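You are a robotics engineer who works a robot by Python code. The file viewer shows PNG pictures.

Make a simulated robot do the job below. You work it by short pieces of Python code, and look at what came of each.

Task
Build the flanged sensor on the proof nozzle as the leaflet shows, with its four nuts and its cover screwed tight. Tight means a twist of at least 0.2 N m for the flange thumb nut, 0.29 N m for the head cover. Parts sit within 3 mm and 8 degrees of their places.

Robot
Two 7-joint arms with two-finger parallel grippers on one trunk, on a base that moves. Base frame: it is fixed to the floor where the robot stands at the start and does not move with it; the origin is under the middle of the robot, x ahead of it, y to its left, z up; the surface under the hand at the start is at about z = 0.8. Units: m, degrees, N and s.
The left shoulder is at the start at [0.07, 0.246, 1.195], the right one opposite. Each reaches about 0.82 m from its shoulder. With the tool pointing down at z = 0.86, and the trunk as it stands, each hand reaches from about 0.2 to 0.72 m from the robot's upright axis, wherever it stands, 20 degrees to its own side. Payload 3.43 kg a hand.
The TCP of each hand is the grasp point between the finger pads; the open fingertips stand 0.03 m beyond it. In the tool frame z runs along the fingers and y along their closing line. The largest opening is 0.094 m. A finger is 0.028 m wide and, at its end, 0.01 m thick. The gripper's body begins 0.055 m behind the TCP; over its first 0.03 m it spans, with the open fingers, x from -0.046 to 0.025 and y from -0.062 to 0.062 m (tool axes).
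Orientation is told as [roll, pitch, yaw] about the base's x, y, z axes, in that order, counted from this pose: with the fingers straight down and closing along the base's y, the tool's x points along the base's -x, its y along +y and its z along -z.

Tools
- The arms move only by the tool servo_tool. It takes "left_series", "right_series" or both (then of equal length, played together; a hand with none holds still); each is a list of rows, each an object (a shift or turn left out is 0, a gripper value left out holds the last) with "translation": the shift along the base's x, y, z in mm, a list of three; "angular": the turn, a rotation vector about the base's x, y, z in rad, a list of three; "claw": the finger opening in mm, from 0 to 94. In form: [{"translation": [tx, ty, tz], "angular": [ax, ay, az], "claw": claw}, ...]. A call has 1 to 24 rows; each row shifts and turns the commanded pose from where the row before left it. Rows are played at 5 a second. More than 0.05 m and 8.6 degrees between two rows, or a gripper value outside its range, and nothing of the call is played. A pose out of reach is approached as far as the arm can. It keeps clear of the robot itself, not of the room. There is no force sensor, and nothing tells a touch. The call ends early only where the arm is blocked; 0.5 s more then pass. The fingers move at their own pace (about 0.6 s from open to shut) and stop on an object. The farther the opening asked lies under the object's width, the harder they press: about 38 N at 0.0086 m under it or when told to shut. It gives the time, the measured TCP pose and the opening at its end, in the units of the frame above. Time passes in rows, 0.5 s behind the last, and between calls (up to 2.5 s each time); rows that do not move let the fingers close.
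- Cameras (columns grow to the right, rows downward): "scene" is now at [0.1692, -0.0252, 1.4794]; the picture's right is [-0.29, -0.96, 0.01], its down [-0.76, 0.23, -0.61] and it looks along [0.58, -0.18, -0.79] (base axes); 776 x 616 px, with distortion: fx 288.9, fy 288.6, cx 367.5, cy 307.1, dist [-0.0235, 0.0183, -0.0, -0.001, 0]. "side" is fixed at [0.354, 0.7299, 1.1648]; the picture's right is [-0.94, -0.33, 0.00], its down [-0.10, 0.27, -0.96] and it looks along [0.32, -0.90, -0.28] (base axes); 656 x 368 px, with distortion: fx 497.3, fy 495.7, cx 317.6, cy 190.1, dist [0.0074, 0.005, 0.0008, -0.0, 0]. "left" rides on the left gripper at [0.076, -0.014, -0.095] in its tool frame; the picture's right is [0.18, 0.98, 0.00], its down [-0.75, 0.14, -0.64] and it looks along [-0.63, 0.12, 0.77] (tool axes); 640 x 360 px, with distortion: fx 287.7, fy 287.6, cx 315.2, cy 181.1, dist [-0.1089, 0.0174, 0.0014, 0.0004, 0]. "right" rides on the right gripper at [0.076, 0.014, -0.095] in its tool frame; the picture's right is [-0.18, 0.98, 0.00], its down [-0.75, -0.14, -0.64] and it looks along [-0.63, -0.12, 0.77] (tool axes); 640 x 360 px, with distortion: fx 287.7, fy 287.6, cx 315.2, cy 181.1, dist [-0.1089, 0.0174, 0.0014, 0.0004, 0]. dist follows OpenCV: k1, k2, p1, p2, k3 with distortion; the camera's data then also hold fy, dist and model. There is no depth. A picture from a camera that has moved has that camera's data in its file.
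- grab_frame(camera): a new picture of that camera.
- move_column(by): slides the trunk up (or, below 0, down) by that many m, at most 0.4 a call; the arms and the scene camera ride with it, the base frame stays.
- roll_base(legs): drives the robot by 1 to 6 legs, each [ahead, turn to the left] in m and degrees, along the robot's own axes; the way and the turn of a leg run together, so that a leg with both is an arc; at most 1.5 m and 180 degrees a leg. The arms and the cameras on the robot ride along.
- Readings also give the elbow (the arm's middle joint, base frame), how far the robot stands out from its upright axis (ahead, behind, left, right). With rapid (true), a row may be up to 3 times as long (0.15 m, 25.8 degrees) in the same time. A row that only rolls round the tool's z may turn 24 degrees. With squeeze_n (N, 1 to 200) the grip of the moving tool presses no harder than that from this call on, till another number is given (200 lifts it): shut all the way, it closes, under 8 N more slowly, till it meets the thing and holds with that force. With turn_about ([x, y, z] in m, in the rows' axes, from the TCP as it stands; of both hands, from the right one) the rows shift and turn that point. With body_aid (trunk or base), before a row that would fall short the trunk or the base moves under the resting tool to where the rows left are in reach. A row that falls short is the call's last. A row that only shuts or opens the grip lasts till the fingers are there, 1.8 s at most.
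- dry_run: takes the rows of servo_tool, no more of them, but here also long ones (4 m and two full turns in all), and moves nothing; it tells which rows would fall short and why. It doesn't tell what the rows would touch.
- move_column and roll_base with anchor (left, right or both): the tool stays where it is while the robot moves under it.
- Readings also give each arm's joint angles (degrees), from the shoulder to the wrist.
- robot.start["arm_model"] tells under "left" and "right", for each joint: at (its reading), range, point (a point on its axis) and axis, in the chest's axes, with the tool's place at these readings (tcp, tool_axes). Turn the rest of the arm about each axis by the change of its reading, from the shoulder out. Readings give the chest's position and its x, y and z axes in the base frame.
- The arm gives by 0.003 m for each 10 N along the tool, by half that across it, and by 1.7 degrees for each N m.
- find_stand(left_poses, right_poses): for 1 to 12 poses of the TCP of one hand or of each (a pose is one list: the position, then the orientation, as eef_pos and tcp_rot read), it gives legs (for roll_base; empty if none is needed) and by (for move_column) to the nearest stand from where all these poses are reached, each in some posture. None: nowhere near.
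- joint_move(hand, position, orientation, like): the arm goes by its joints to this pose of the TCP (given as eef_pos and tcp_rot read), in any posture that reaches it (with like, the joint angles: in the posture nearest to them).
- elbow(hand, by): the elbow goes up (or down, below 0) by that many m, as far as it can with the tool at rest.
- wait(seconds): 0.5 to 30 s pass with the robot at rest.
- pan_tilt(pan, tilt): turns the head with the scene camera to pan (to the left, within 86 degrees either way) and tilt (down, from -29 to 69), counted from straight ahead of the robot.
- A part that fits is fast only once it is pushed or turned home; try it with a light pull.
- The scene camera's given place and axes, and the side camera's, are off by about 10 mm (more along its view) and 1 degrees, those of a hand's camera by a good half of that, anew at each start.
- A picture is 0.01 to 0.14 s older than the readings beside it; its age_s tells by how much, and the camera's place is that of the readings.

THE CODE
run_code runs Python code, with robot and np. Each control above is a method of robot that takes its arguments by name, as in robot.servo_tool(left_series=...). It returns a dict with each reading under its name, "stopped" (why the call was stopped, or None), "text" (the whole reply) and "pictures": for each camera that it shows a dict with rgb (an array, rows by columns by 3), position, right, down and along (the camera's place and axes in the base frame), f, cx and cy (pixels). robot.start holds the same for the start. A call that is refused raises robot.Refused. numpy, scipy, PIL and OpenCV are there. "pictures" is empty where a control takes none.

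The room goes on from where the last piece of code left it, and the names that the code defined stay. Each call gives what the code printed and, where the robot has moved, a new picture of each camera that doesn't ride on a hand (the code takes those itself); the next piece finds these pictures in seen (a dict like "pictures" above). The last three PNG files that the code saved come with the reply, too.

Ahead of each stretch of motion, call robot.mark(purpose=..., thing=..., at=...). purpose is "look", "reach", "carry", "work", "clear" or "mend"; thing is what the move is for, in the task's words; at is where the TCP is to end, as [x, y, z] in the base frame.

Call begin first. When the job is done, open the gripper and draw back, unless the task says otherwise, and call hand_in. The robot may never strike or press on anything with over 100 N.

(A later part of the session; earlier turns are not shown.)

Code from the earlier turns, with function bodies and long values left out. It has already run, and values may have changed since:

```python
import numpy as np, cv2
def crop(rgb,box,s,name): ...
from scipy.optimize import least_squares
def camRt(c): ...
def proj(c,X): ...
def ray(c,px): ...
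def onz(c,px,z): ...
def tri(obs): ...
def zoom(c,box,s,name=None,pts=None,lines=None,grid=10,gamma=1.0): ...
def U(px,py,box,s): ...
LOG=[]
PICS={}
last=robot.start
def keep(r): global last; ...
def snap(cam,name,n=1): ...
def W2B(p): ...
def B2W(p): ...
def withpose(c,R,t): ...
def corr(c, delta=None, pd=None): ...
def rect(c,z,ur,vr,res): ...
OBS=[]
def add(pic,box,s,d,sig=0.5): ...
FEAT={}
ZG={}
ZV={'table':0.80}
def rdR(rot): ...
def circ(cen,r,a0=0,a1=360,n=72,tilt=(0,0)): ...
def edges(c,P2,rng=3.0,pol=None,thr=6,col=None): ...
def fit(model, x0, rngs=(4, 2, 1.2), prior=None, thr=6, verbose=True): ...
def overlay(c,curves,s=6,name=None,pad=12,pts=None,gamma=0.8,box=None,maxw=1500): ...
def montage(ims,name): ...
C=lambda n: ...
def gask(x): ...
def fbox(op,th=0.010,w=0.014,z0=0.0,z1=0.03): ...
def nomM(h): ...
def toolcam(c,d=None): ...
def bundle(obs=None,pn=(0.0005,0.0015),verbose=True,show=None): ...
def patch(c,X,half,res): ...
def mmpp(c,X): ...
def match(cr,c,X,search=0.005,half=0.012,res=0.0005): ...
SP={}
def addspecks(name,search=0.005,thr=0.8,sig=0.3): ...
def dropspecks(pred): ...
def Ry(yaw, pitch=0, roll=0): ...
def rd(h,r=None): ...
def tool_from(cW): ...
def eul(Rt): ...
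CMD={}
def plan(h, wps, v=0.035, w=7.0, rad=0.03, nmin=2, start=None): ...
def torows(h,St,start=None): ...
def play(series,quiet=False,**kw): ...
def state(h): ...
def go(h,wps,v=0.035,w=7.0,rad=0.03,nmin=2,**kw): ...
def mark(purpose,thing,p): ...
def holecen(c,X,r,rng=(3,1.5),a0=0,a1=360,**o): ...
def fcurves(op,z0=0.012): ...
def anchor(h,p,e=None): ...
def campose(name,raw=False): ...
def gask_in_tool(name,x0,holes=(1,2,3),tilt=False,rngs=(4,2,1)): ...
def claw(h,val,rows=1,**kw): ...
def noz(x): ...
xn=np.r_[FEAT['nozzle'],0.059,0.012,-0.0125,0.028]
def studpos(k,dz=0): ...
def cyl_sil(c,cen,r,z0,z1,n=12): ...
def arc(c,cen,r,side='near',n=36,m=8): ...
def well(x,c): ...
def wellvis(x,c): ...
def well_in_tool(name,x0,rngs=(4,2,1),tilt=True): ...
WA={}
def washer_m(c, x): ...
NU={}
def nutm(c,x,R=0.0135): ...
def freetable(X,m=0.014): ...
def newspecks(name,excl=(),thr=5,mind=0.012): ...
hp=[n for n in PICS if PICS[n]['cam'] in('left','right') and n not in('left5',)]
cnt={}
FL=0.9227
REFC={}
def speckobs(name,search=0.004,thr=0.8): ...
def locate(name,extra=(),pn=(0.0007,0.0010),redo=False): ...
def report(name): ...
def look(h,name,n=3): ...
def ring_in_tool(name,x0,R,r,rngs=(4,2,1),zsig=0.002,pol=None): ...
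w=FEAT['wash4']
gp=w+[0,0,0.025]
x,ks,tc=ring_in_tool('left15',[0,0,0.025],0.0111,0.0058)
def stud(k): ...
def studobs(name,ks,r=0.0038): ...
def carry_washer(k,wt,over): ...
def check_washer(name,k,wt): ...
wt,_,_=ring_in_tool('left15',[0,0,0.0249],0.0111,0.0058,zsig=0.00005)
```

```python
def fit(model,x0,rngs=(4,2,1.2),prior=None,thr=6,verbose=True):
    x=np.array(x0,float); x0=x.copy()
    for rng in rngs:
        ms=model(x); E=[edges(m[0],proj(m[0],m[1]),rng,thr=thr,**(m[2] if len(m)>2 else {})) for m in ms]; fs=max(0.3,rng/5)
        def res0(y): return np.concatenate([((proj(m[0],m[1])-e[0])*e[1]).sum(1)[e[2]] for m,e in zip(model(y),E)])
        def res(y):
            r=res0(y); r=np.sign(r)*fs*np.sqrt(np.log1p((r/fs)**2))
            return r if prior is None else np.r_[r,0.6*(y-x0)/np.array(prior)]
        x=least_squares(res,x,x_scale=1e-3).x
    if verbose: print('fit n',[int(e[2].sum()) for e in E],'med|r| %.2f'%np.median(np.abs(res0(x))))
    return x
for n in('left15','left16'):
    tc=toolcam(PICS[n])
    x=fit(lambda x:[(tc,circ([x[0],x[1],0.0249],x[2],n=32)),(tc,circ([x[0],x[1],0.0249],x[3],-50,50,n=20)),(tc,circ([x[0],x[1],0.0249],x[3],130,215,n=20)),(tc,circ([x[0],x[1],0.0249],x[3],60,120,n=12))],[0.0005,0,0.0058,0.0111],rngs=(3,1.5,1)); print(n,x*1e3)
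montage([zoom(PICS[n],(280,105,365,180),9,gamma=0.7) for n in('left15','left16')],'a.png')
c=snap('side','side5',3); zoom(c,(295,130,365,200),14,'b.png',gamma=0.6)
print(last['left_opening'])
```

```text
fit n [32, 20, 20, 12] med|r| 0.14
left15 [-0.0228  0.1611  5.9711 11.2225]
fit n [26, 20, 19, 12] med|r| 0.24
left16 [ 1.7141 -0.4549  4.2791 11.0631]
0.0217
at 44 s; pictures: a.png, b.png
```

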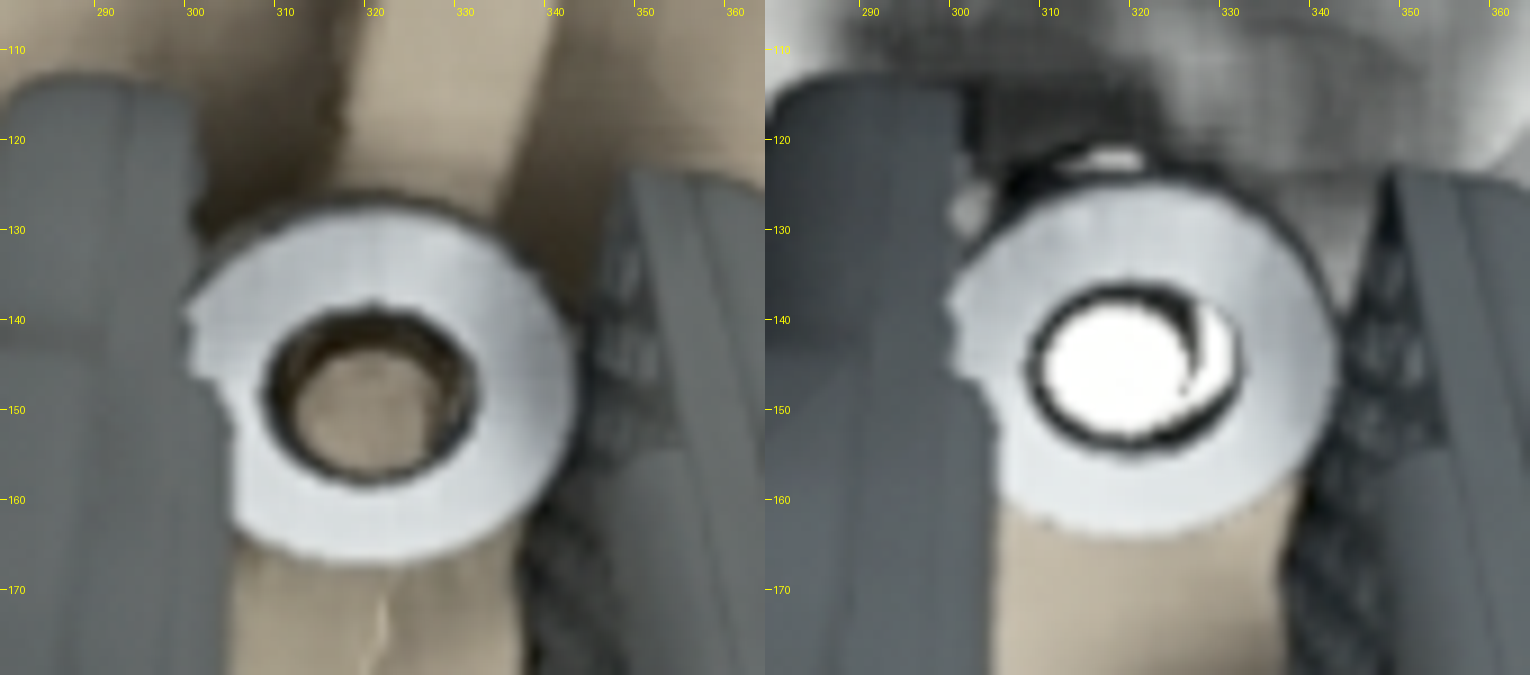

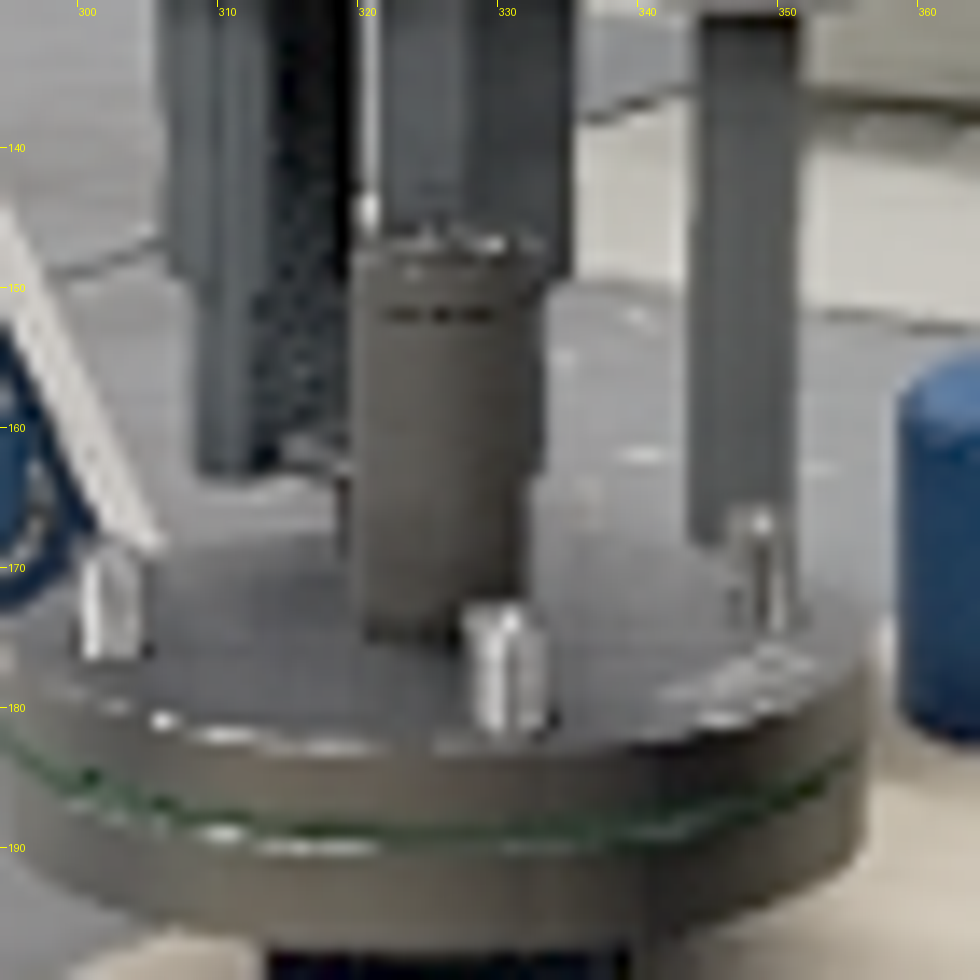

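```python
def drop_washer(name,e,zt=0.9545):
    anchor('left',*campose(name)); p=CMD['left']['p']
    go('left',[dict(d=[e[0],e[1],-0.0003],rad=0.0005),dict(p=[p[0]+e[0],p[1]+e[1],zt])],v=0.004,quiet=True)
    mark('clear','washer',CMD['left']['p']+[0,0,0.05]); claw('left',29)
drop_washer('left16',[-0.0008,0.0001])
c=look('left','left17',2)
overlay(c,[circ(stud(3),0.0038),(circ(np.r_[stud(3)[:2],FL+0.002],0.0113),(0,255,255))],12,'a.png',pad=25)
```

```text
left t=45.7 cmd [ 0.0359 -0.0391  0.9545] [ -0.    0.3 -90.1] | meas-cmd [ 0.  -0.2  0.1] [ 0.3 -0.2 -0. ] open 0.0289 j [114.8, 3.2, 54.8, 87.6, -42.0, -71.1, -1.1]
located (15, np.float64(0.20068811978482123)) left17 pose [ 0.0348 -0.0395  0.9549] [  0.28   0.24 -89.98] raw-pose [-0.   0.5  0.5] | pose-cmd [-1.1 -0.4  0.4]
at 46 s; pictures: scene, side, a.png
```

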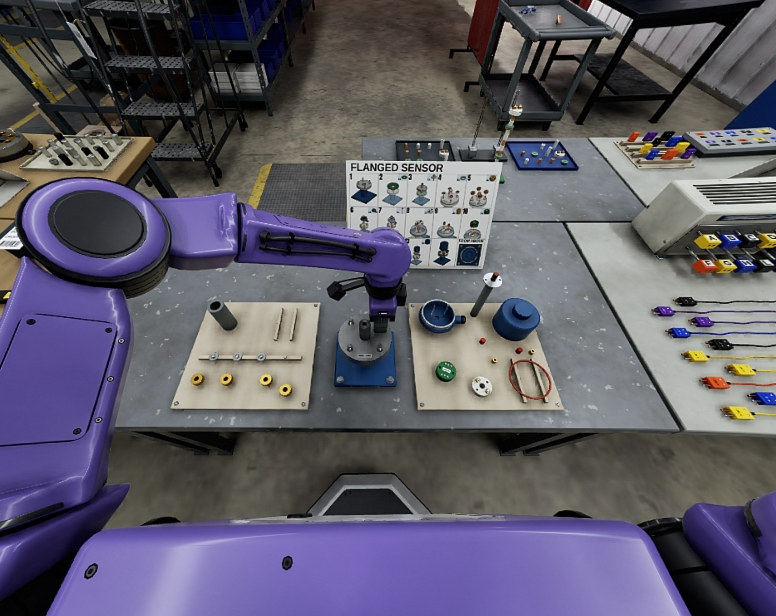

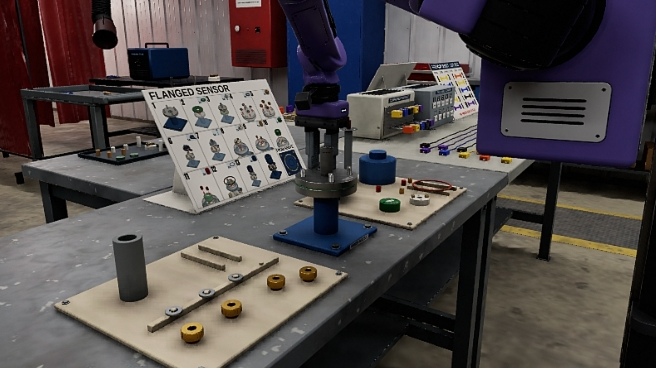

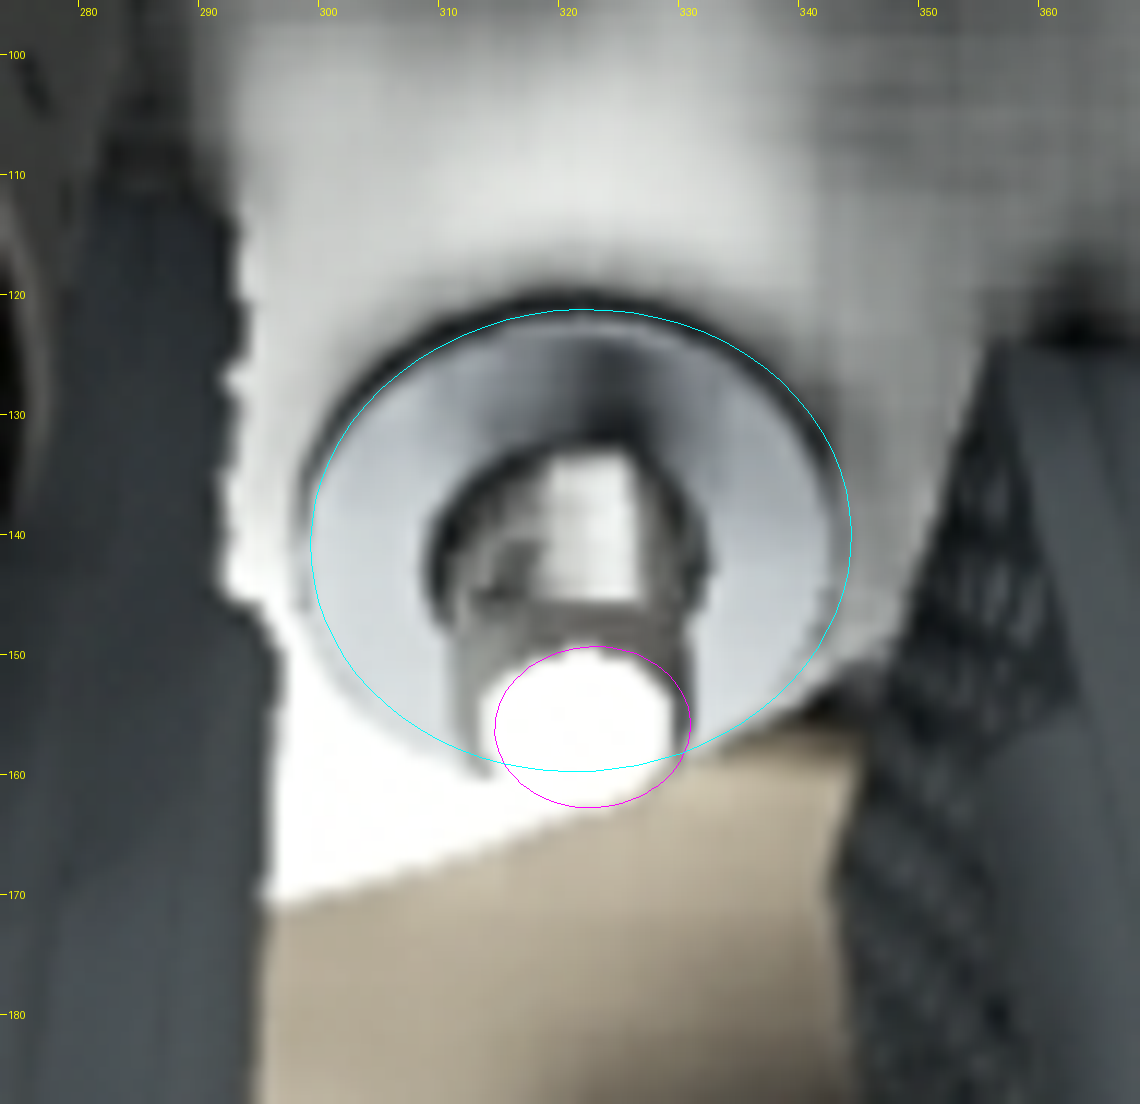

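```python
def ring_in_tool(name,x0,R,r,rngs=(4,2,1),hole=True):
    # centre at fixed depth, and the depth that the apparent size gives
    tc=toolcam(PICS[name]); z=x0[2]
    def model(x):
        q=[x[0],x[1],z]; o=[(tc,circ(q,x[2],-50,50,n=20),{}),(tc,circ(q,x[2],130,215,n=20),{}),(tc,circ(q,x[2],60,120,n=12),{})]
        if hole: o.append((tc,circ(q,x[2]*r/R,n=32),{}))
        return o
    x=fit(model,[x0[0],x0[1],R],rngs=rngs,prior=[1,1,0.0004],verbose=False)
    t=np.array(tc['position']); X=np.array([x[0],x[1],z]); Xs=t+(X-t)*R/x[2]
    return X,Xs,[m[1] for m in model(x)],tc
def pick_washer(f,name,over,label):
    w=FEAT[f]; gp=w+[0,0,0.024]; p0=CMD['left']['p']; top=1.025 if over else 0.992
    mark('reach',label,gp)
    go('left',[dict(p=[p0[0],p0[1],top],rad=0.018),dict(p=[w[0],0.14,top-0.006],claw=33,rad=0.05),dict(p=gp+[0,0,0.05],e=[0,0,-90],rad=0.035),dict(p=gp)],v=0.04,quiet=True)
    c=look('left',name+'a',2); p,Rt=tool_from(c); x0=(w-p)@Rt
    X,Xs,ks,tc=ring_in_tool(name+'a',x0,0.01122,0.00597,rngs=(3,1.5,1)); print('expected',x0*1e3,'seen',X*1e3,'by size',Xs*1e3)
    assert np.linalg.norm(X[:2])<0.004
    anchor('left',p,eul(Rt)); d=Rt@np.array([X[0],X[1],X[2]-0.024])
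    go('left',[dict(d=d,claw=27)],nmin=2,quiet=True,squeeze_n=20); claw('left',10)
    snap('left',name+'b',2); X,Xs,ks,tc=ring_in_tool(name+'b',[0,0,0.024],0.01122,0.00597); print('held',X*1e3,Xs*1e3)
    return X
def carry_washer(k,wt,over,label):
    s=stud(k); Rt=Ry(-90); hv=s+[0,0,0.0065]-Rt@wt
    mark('carry',label,[hv[0],hv[1],0.9545])
    p0=CMD['left']['p']; top=1.025 if over else 0.992
    go('left',[dict(d=[0,0,0.05],rad=0.03),dict(p=[p0[0],max(0.15,p0[1]-0.14),top-0.012 if over else top],rad=0.05),dict(p=[hv[0],hv[1],top],e=[0,0,-90],rad=0.018),dict(p=hv)],v=0.04,quiet=True)
def check_washer(name,k,wt):
    c=look('left',name)
    X,Xs,ks,tc=ring_in_tool(name,wt,0.01122,0.00597,hole=False); print('in tool',X*1e3,'by size',Xs*1e3)
    p,Rt=tool_from(c); e=stud(k)-(p+Rt@X); e2=stud(k)-(p+Rt@Xs); print('stud-washer mm',(e*1e3).round(2),(e2*1e3).round(2))
    ims=[overlay(c,[circ(stud(j),0.0038) for j in range(4)]+[circ([xn[0],xn[1],FL],0.0585)],3.5),overlay(c,[circ(stud(k),0.0038),(circ(p+Rt@X,0.0058),(0,255,255)),(circ(p+Rt@X,0.0111),(0,255,255))],11,pad=8)]
    montage(ims,'a.png'); return e,e2
wt=pick_washer('wash3','left18',True,'washer 2')
carry_washer(2,wt,True,'washer 2')
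e,e2=check_washer('left19',2,wt)
```

```text
located (6, np.float64(0.11437535240296189)) left18a pose [0.0008 0.2523 0.8441] [  0.22  -0.17 -90.09] raw-pose [ 0.1 -0.4  1.3] | pose-cmd [-1.6 -1.1  1.2]
expected [ 1.1414  1.5037 25.192 ] seen [ 0.6969  1.5245 25.192 ] by size [ 0.5449  1.5639 25.4308]
left t=51.2 cmd [0.0023 0.253  0.8429] [  0.2  -0.2 -90.1] | meas-cmd [ 1.8  1.5 -1. ] [-0.  -0.   0.3] open 0.0219 j [112.2, 49.5, 36.3, 110.2, -73.6, -58.6, -20.2]
held [-1.1032  0.1659 24.    ] [-1.4383  0.2448 24.5092]
located (18, np.float64(0.09012574504057046)) left19 pose [-0.0264 -0.0337  0.9673] [ -0.07  -0.18 -89.92] raw-pose [ 0.4 -0.2 -0.5] | pose-cmd [ 1.8  2.7 -0.8]
in tool [-1.0266  0.1898 24.    ] by size [-1.4592  0.2919 24.6581]
stud-washer mm [-1.75 -2.75 -5.69] [-1.85 -2.32 -5.03]
at 55 s; pictures: scene, side, a.png
```

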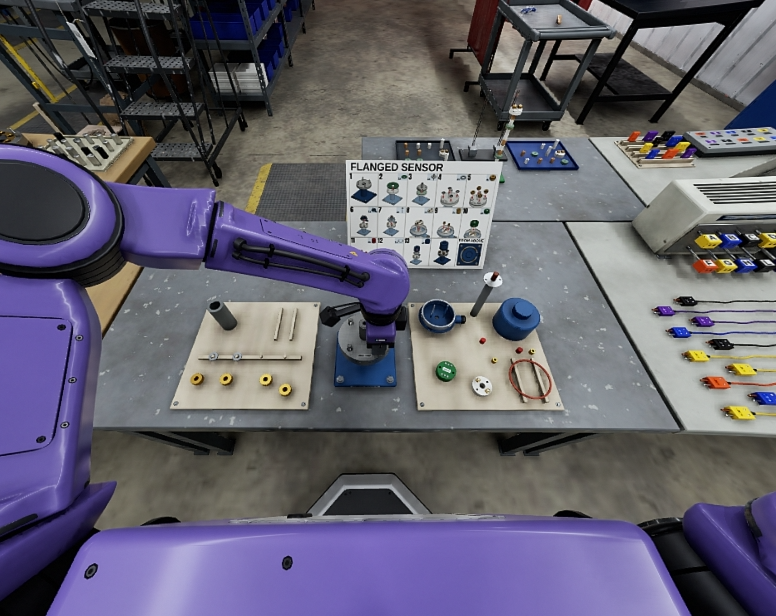

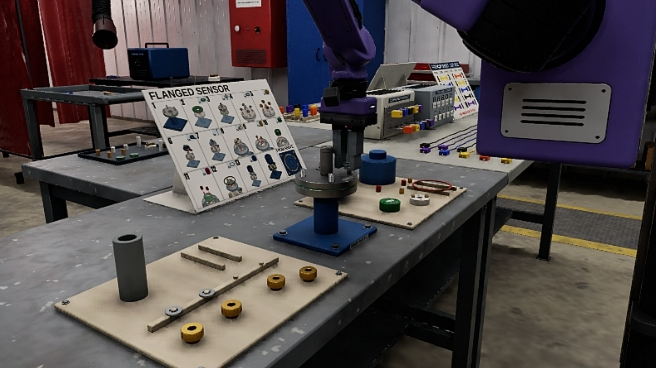

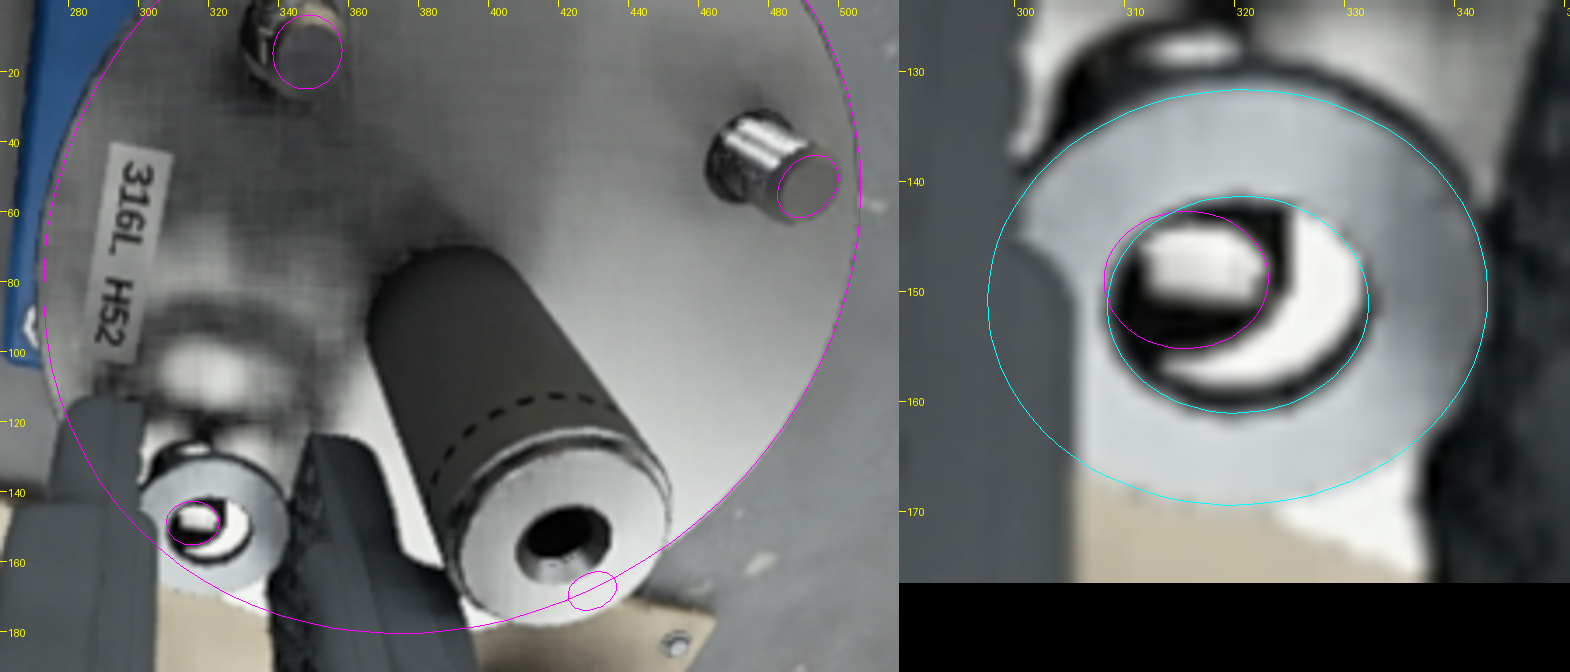

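```python
print(PICS['left19']['poss'][:,:3], PICS['left19']['age_s'])
c=look('left','left19b'); print(PICS['left19b']['poss'][:,:3])
for l in LOG[-8:]: print(l['time'],l['left_eef_pos'],l['left_joint angles'])
```

```text
[[ 0.6067 -0.0747  1.0617]
 [ 0.6067 -0.0747  1.0617]
 [ 0.6067 -0.0747  1.0617]] 0.109
located (18, np.float64(0.10669478283206232)) left19b pose [-0.0264 -0.0337  0.9673] [ -0.07  -0.18 -89.92] raw-pose [ 0.4 -0.2 -0.5] | pose-cmd [ 1.8  2.8 -0.8]
[[ 0.6067 -0.0747  1.0617]
 [ 0.6067 -0.0747  1.0617]
 [ 0.6067 -0.0747  1.0617]]
40.6 [0.6852, 0.0598, 0.8444] [110.7, 39.1, 38.7, 109.8, -71.8, -57.0, -12.3]
43.9 [0.663, -0.172, 0.9637] [116.1, 3.0, 54.7, 87.2, -39.8, -71.9, -2.0]
45.4 [0.6612, -0.1723, 0.9545] [114.7, 3.2, 54.9, 87.4, -41.7, -71.3, -1.2]
45.7 [0.6609, -0.1725, 0.9546] [114.8, 3.2, 54.8, 87.6, -42.0, -71.1, -1.1]
49.7 [0.6976, 0.1207, 0.8429] [112.4, 49.7, 36.3, 110.9, -73.9, -58.8, -19.8]
50.7 [0.7014, 0.1202, 0.8416] [112.0, 49.7, 36.4, 110.1, -73.6, -58.4, -20.7]
51.2 [0.7011, 0.1202, 0.8419] [112.2, 49.5, 36.3, 110.2, -73.6, -58.6, -20.2]
55.2 [0.6016, -0.1518, 0.9675] [121.6, 5.9, 55.2, 102.4, -44.0, -66.4, 6.6]
at 55 s; pictures: none, as the robot has not moved
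```

```python
# keep the offset between my anchored pose and the plain sum of rows, so long moves can use the mean error
AOFF={'left':np.array([-2.7,-0.3,0.5])*1e-3,'right':np.zeros(3)}; AMEAN={'left':np.array([-1.9,0.6,0.0])*1e-3,'right':np.zeros(3)}
EOFF={'left':np.zeros(3),'right':np.zeros(3)}; ERRS={'left':[],'right':[]}
def anchor(h,p,e=None):
    AOFF[h]=AOFF[h]+np.array(p,float)-CMD[h]['p']; CMD[h]['p']=np.array(p,float)
    if e is not None:
        e=np.array(e,float); e[2]+=360*np.round((CMD[h]['e'][2]-e[2])/360); EOFF[h]=EOFF[h]+e-CMD[h]['e']; CMD[h]['e']=e
def unanchor(h):
    d=AMEAN[h]-AOFF[h]; CMD[h]['p']=CMD[h]['p']+d; AOFF[h]=AMEAN[h].copy(); return d
def report(name):
    h=PICS[name]['cam']; p,e=campose(name); pr,er=campose(name,True); err=p-CMD[h]['p']+AOFF[h]; ERRS[h].append((name,err))
    print(name,'pose',p,e.round(2),'| pose-cmd',((p-CMD[h]['p'])*1e3).round(1),'abs',(err*1e3).round(1))
def lower_washer(name,e,out,k,wt,zt=0.9545):
    anchor('left',*campose(name)); p=CMD['left']['p']
    go('left',[dict(d=[e[0],e[1],-0.001],rad=0.001),dict(p=[p[0]+e[0],p[1]+e[1],zt])],v=0.004,quiet=True)
    return check_washer(out,k,wt)
e,e2=lower_washer('left19',(e+e2)/2,'left20',2,wt)
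```

```text
located (18, np.float64(0.13785632198089243)) left20 pose [-0.0287 -0.0373  0.956 ] [  0.05  -0.11 -89.97] | pose-cmd [-0.6 -1.1  1.5] abs [-1.5  1.4  1.2]
in tool [-1.0261  0.1    24.    ] by size [-0.6234  0.0055 23.3873]
stud-washer mm [0.68 0.84 5.69] [0.77 0.44 5.08]
at 57 s; pictures: scene, side, a.png
```

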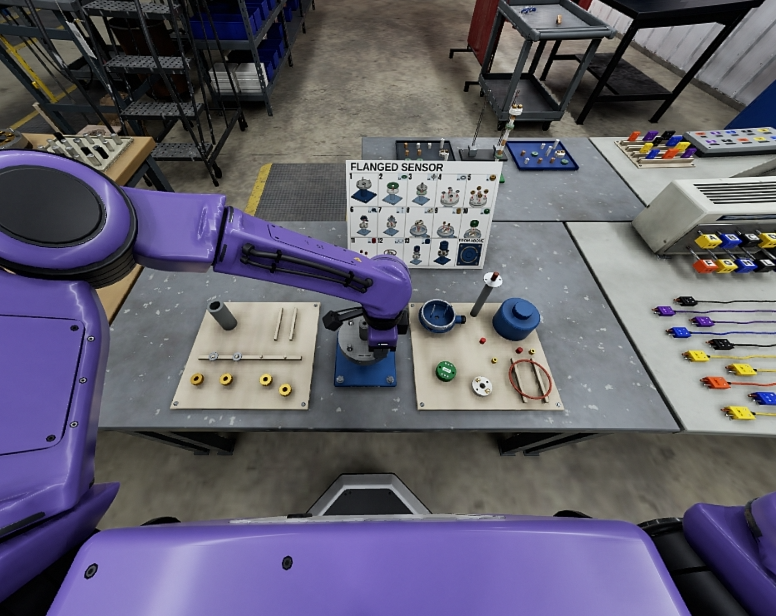

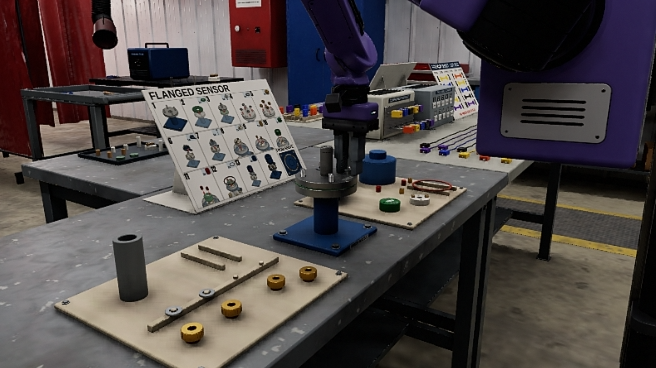

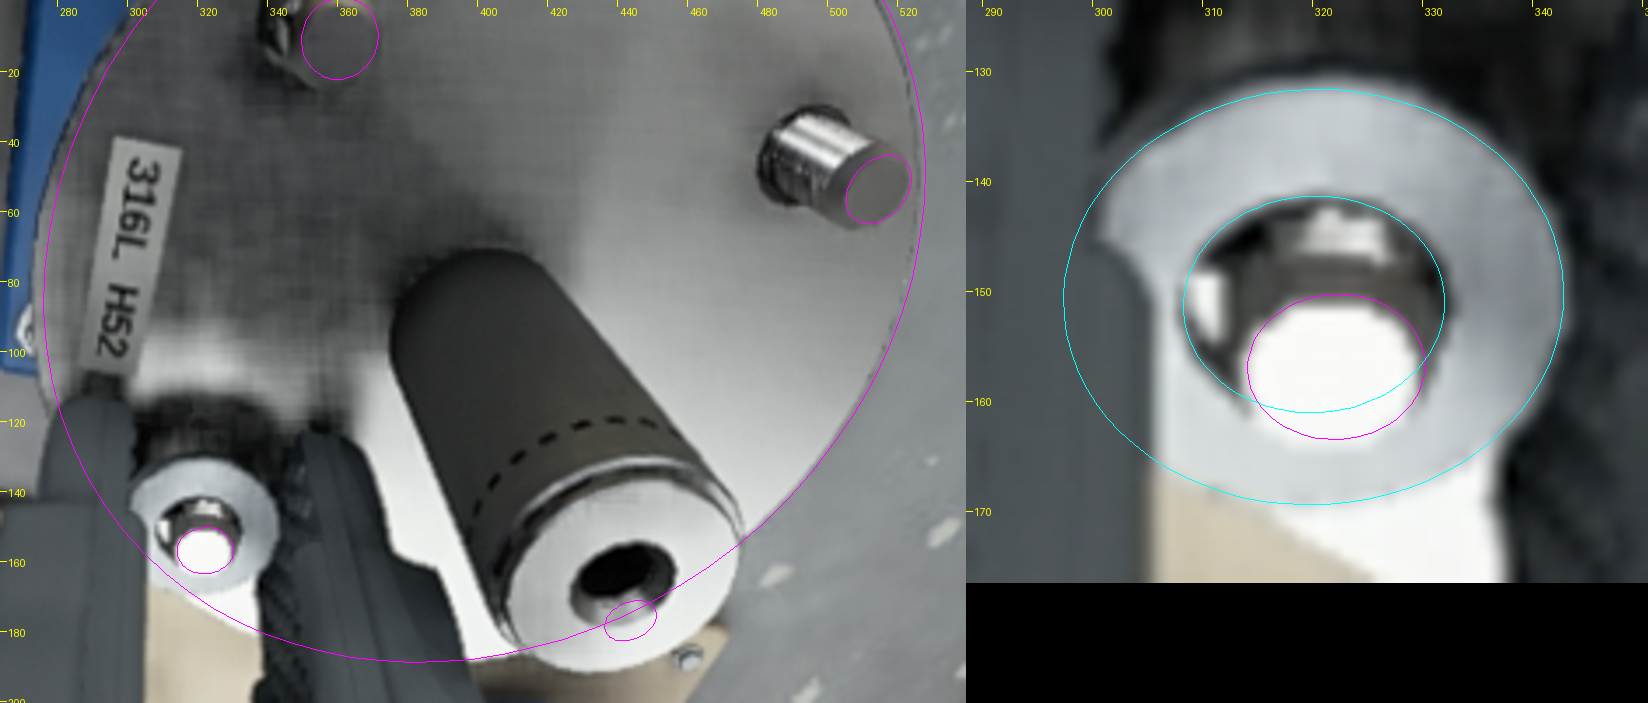

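```python
def release_washer(name,k,label,dz=-0.0012):
    mark('clear',label,CMD['left']['p']+[0,0,0.05])
    go('left',[dict(d=[0,0,dz])],nmin=1,quiet=True) if dz else None
    claw('left',29,quiet=True); c=look('left',name,2); unanchor('left')
    return overlay(c,[circ(stud(k),0.0038),(circ(np.r_[stud(k)[:2],FL+0.002],0.0113),(0,255,255))],9,'b.png',pad=25)
release_washer('left21',2,'washer 2',dz=0)
wt=pick_washer('wash2','left22',True,'washer 3'); unanchor('left')
carry_washer(0,wt,False,'washer 3')
e,e2=check_washer('left23',0,wt)
```

```text
located (17, np.float64(0.12781216935229014)) left21 pose [-0.0285 -0.0381  0.9557] [ -0.14  -0.14 -89.44] | pose-cmd [-0.4 -1.9  1.2] abs [-1.3  0.6  0.8]
located (7, np.float64(0.22352469134272498)) left22a pose [0.0037 0.3118 0.8437] [ -0.05   0.08 -89.65] | pose-cmd [ 0.7 -1.7  0.8] abs [-1.2 -1.1  0.8]
expected [ 1.6678 -0.7115 24.8113] seen [ 0.9296 -0.3724 24.8113] by size [ 1.     -0.3889 24.7007]
left t=62.6 cmd [0.0033 0.3127 0.8429] [ -0.1   0.1 -89.7] | meas-cmd [ 1.4 -0.2 -1.4] [ 0.1  0.1 -0. ] open 0.0217 j [112.7, 58.8, 35.6, 108.2, -73.6, -61.7, -28.9]
held [ 0.0051  0.236  24.    ] [ 0.1351  0.2048 23.7996]
located (16, np.float64(0.1126980622430108)) left23 pose [0.036  0.0261 0.9669] [  0.06   0.15 -89.86] | pose-cmd [-0.1  1.  -1.3] abs [-2.   1.6 -1.3]
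in tool [-0.0082  0.1627 24.    ] by size [ 0.4137  0.0619 23.3496]
stud-washer mm [ 0.17 -1.03 -5.22] [ 0.27 -1.45 -5.87]
at 66 s; pictures: scene, side, b.png, a.png
```

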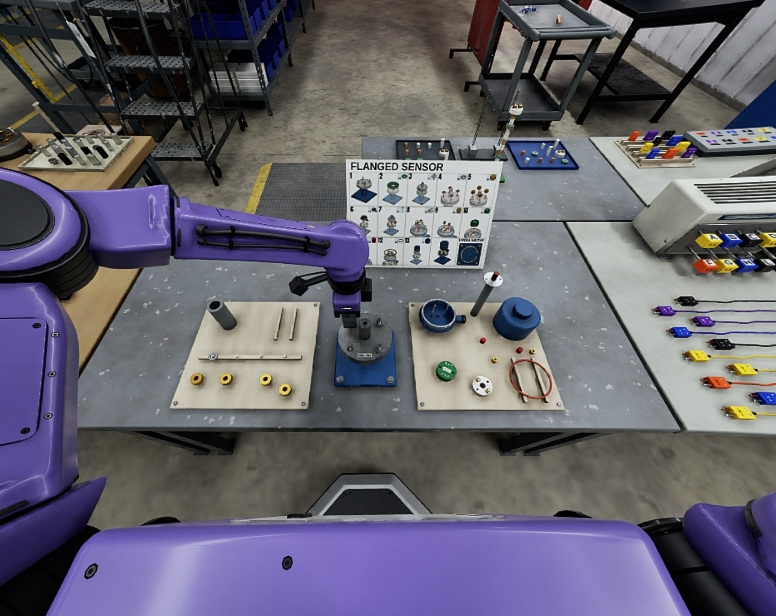

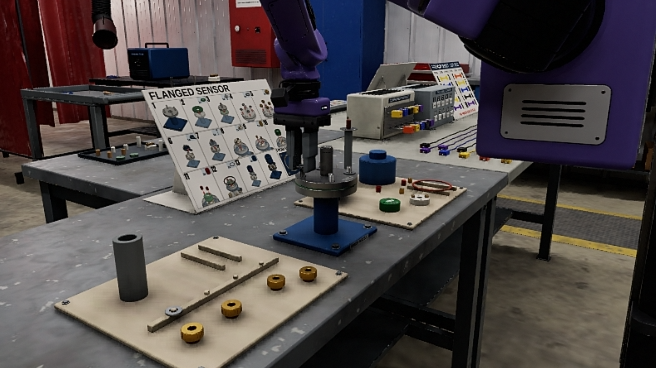

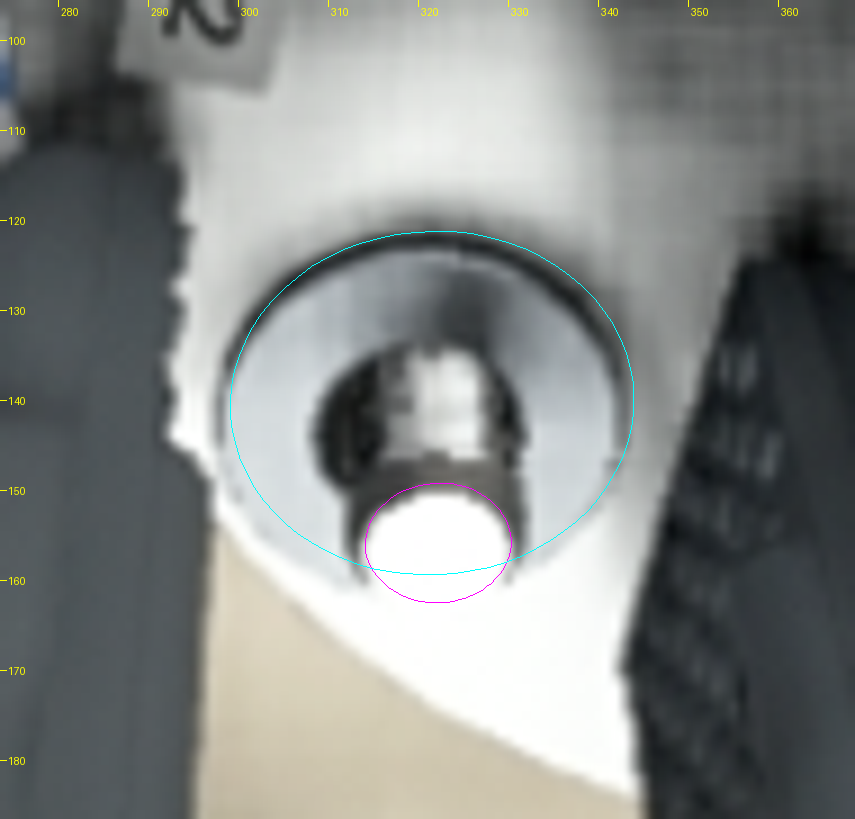

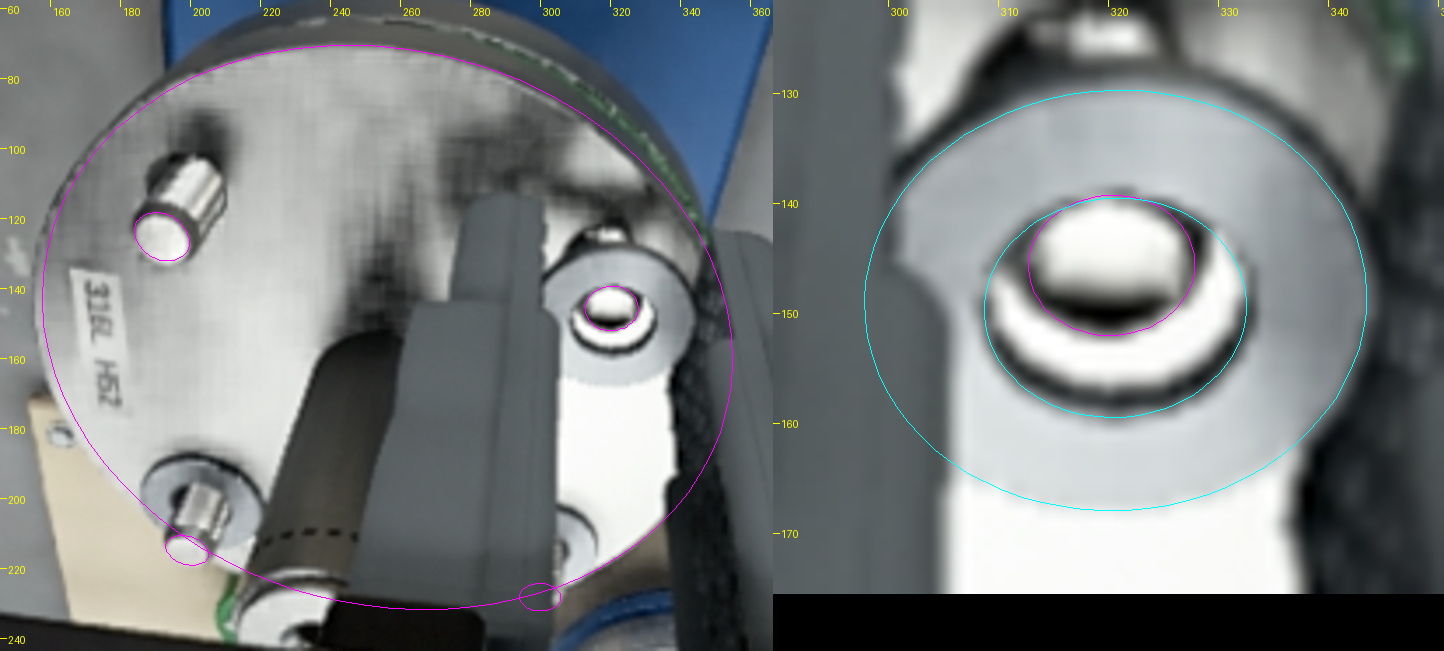

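```python
e,e2=lower_washer('left23',e*0.7,'left24',0,wt,zt=0.9538)
```

```text
located (12, np.float64(0.15397810698220732)) left24 pose [0.0368 0.024  0.9553] [  0.08   0.2  -89.89] | pose-cmd [ 0.6 -1.4  1.5] abs [-1.4  0.2  0.2]
in tool [ 0.0617  0.1467 24.    ] by size [ 0.6944 -0.0044 23.0238]
stud-washer mm [-0.57  0.98  6.39] [-0.41  0.35  5.42]
at 67 s; pictures: scene, side, a.png
```

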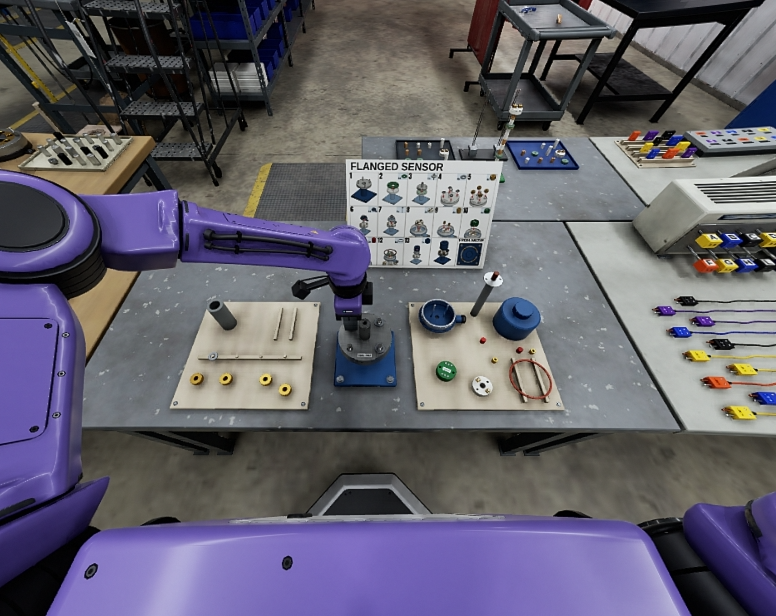

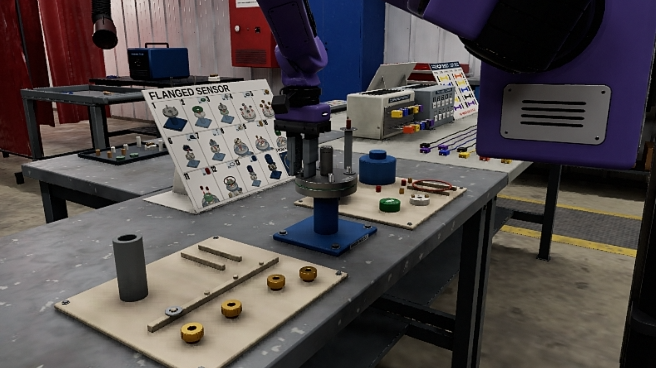

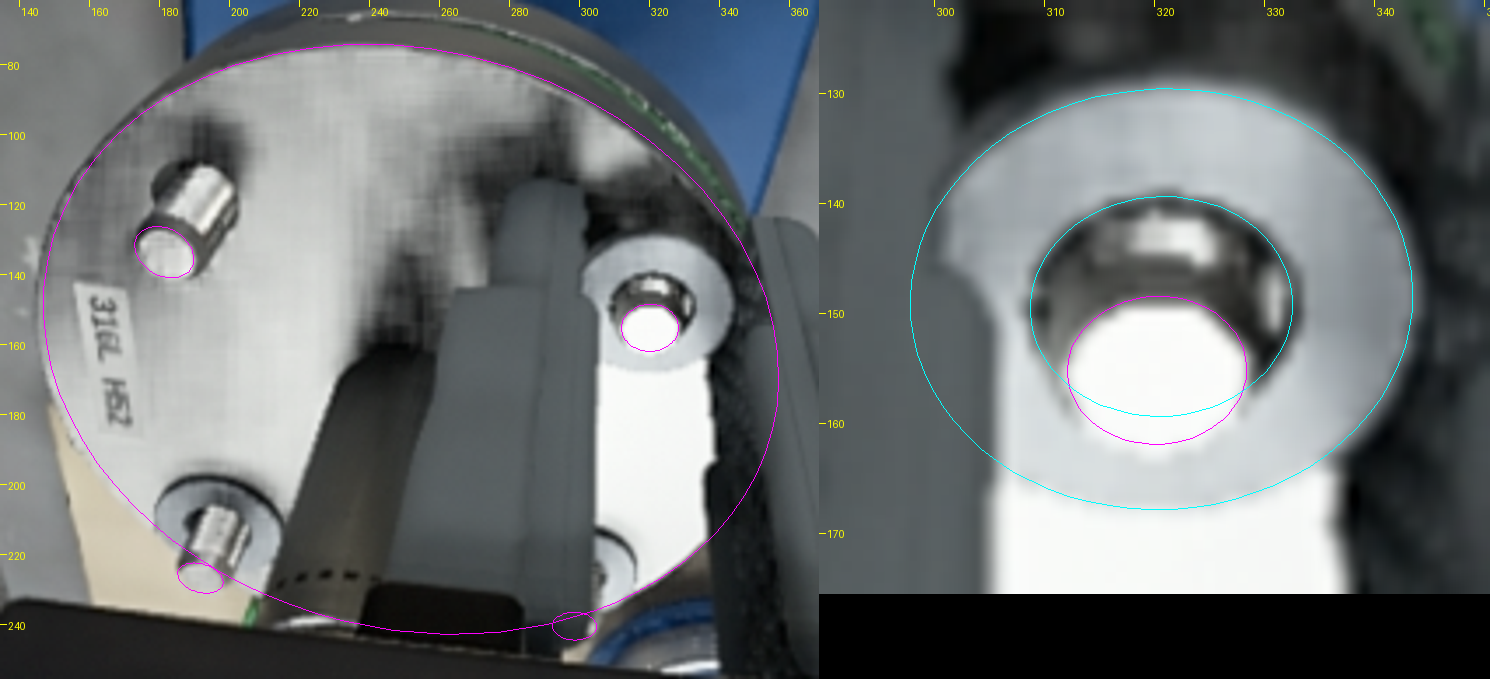

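```python
AMEAN['left']=np.array([-1.6,0.4,0.2])*1e-3
release_washer('left25',0,'washer 3',dz=0)
wt=pick_washer('wash1','left26',False,'washer 4'); unanchor('left')
carry_washer(1,wt,False,'washer 4')
e,e2=check_washer('left27',1,wt)
```

```text
located (11, np.float64(0.06655441987596405)) left25 pose [0.0363 0.0249 0.9554] [ -0.04   0.12 -90.  ] | pose-cmd [ 0.2 -0.6  1.6] abs [-1.8  1.   0.3]
located (4, np.float64(0.49745775054074853)) left26a pose [0.0041 0.3722 0.8442] [  0.08  -0.04 -90.21] | pose-cmd [ 0.5 -1.2  1.3] abs [-1.1 -0.8  1.5]
expected [ 1.2018 -0.4974 25.2562] seen [ 0.5674 -0.2755 25.2562] by size [ 0.4471 -0.2473 25.445 ]
left t=72.6 cmd [0.0038 0.3728 0.8429] [  0.1  -0.  -90.2] | meas-cmd [ 0.7  0.8 -0.2] [ 0.1 -0.1 -0.1] open 0.0216 j [115.1, 66.4, 33.1, 104.5, -72.0, -62.9, -40.4]
held [-0.3908  0.3245 24.    ] [-0.3944  0.3254 24.0055]
located (16, np.float64(0.12663685019656357)) left27 pose [-0.0282  0.0263  0.9677] [  0.08   0.17 -90.25] | pose-cmd [-0.7 -0.1 -0.5] abs [-2.3  0.3 -0.3]
in tool [-0.3557  0.2014 24.    ] by size [ 0.286   0.0486 23.0152]
stud-washer mm [ 0.74 -0.03 -6.04] [ 0.89 -0.67 -7.03]
at 76 s; pictures: scene, side, b.png, a.png
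```

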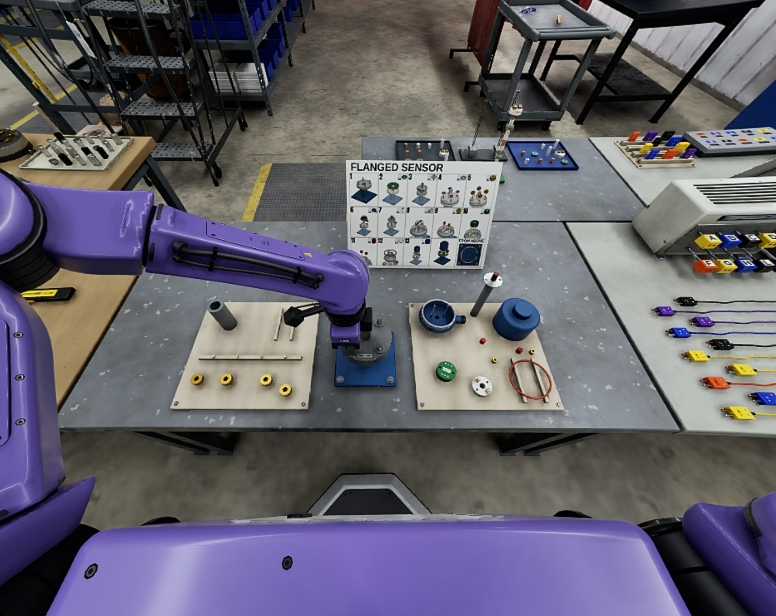

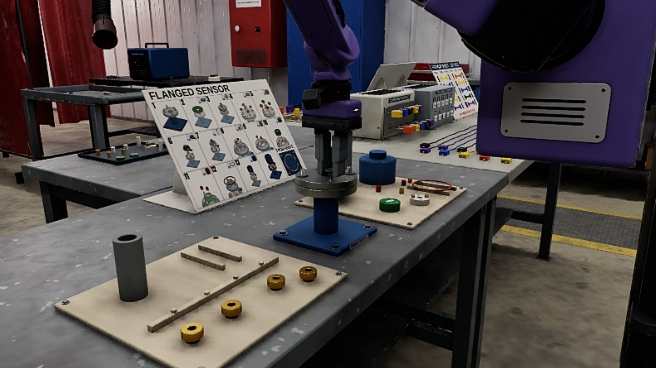

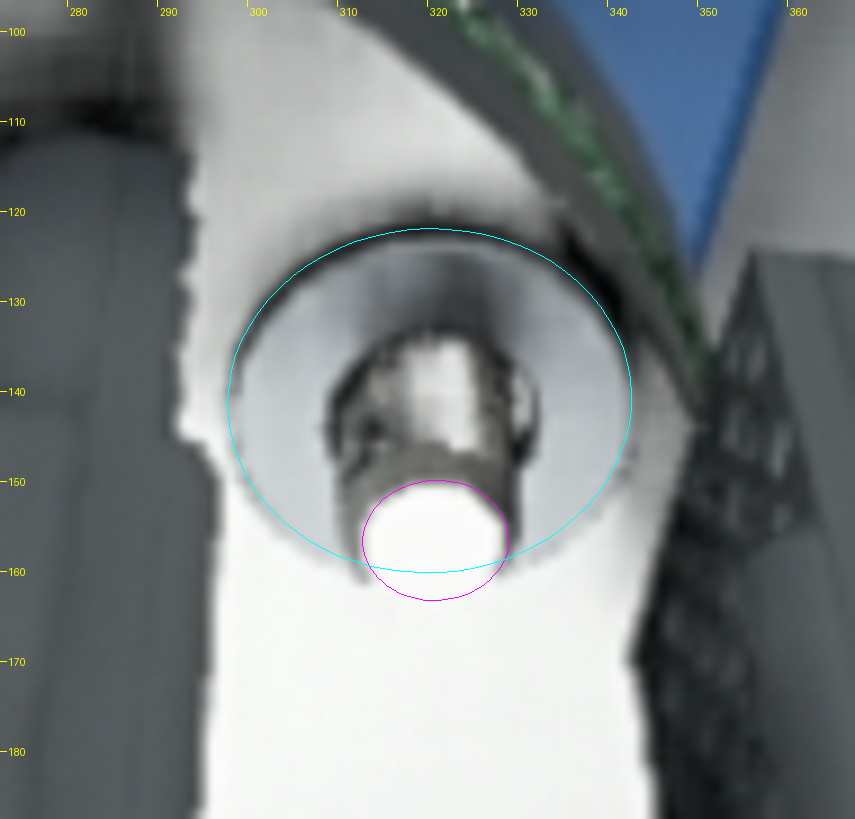

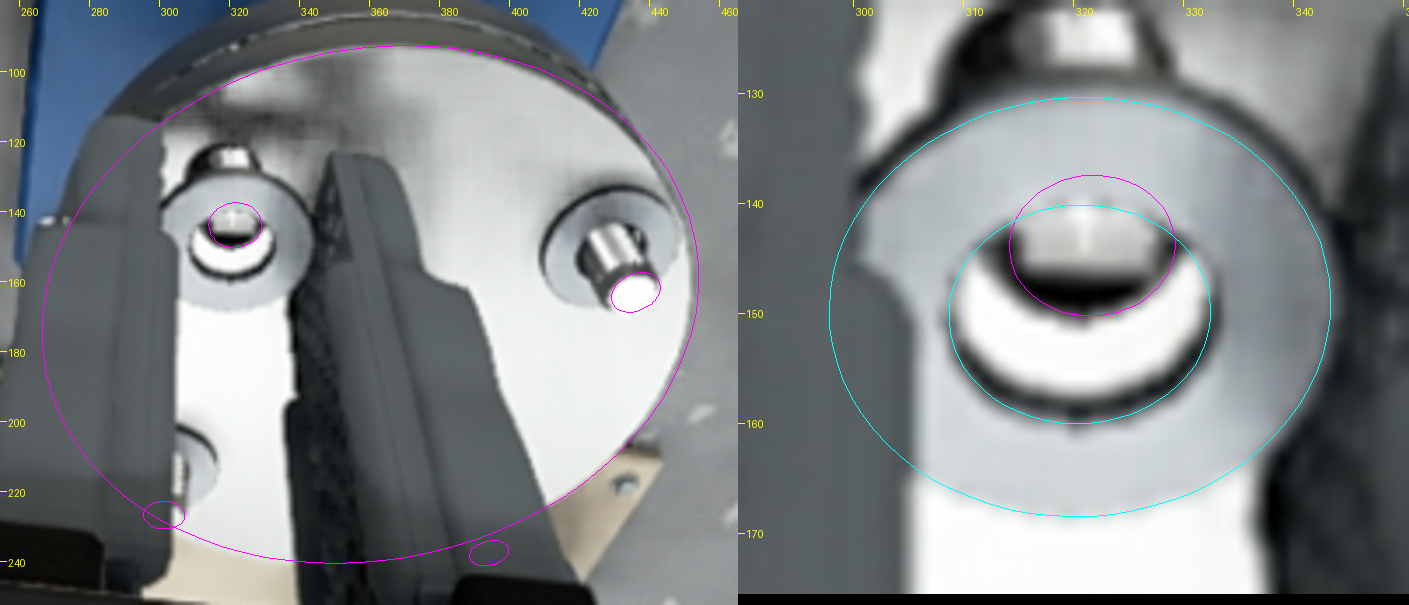

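```python
e,e2=lower_washer('left27',e*0.4,'left28',1,wt,zt=0.9542)
tc=toolcam(PICS['left2'])
def onx(c,px,x):
    t,v=ray(c,px); return (t+v*((x-t[0])/v[:,0:1])).squeeze()
s=1500/640
for nm_,q in (('L tip',(565,265)),('L step in',(548,319)),('L step out',(514,324)),('L',(487,385)),('L',(455,455)),('L top',(427,514)),('L carriage',(408,516)),('R step in',(968,377)),('R step out',(1005,397)),('R',(1040,470)),('R top',(1099,588))):
    for xx in(0.0135,0.0115):
        X=onx(tc,U(q[0],q[1],(0,0),s),xx); print(nm_,'x',xx,'thick %.1f  above tip %.1f'%((abs(X[1])-0.0285)*1e3,(0.03-X[2])*1e3),end=' | ')
    print()
c=snap('side','side6',3); 
montage([zoom(c,(285,100,375,200),9,gamma=0.6),zoom(PICS['scene0'],(205,265,255,335),12,gamma=0.6)],'b.png')
```

```text
located (14, np.float64(0.11582048751767572)) left28 pose [-0.027   0.0257  0.9558] [ -0.05   0.12 -90.31] | pose-cmd [ 0.9 -0.7  1.6] abs [-1.3 -0.3  1.3]
in tool [-0.2389  0.2347 24.    ] by size [ 0.7231  0.0048 22.5214]
stud-washer mm [-0.44  0.54  5.9 ] [-0.22 -0.42  4.42]
L tip x 0.0135 thick 10.3  above tip 6.3 | L tip x 0.0115 thick 11.0  above tip 2.6 | 
L step in x 0.0135 thick 9.4  above tip 25.9 | L step in x 0.0115 thick 10.0  above tip 22.8 | 
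L step out x 0.0135 thick 14.3  above tip 28.8 | L step out x 0.0115 thick 15.1  above tip 25.8 | 
L x 0.0135 thick 14.0  above tip 45.5 | L x 0.0115 thick 14.8  above tip 43.0 | 
L x 0.0135 thick 14.0  above tip 60.5 | L x 0.0115 thick 14.8  above tip 58.4 | 
L top x 0.0135 thick 14.2  above tip 70.6 | L top x 0.0115 thick 15.0  above tip 69.0 | 
L carriage x 0.0135 thick 16.2  above tip 71.3 | L carriage x 0.0115 thick 17.0  above tip 69.6 | 
R step in x 0.0135 thick 8.8  above tip 24.0 | R step in x 0.0115 thick 10.6  above tip 20.8 | 
R step out x 0.0135 thick 14.7  above tip 28.6 | R step out x 0.0115 thick 16.7  above tip 25.6 | 
R x 0.0135 thick 14.4  above tip 47.7 | R x 0.0115 thick 16.4  above tip 45.2 | 
R top x 0.0135 thick 14.7  above tip 70.5 | R top x 0.0115 thick 16.7  above tip 68.9 |
at 77 s; pictures: scene, side, a.png, b.png
```

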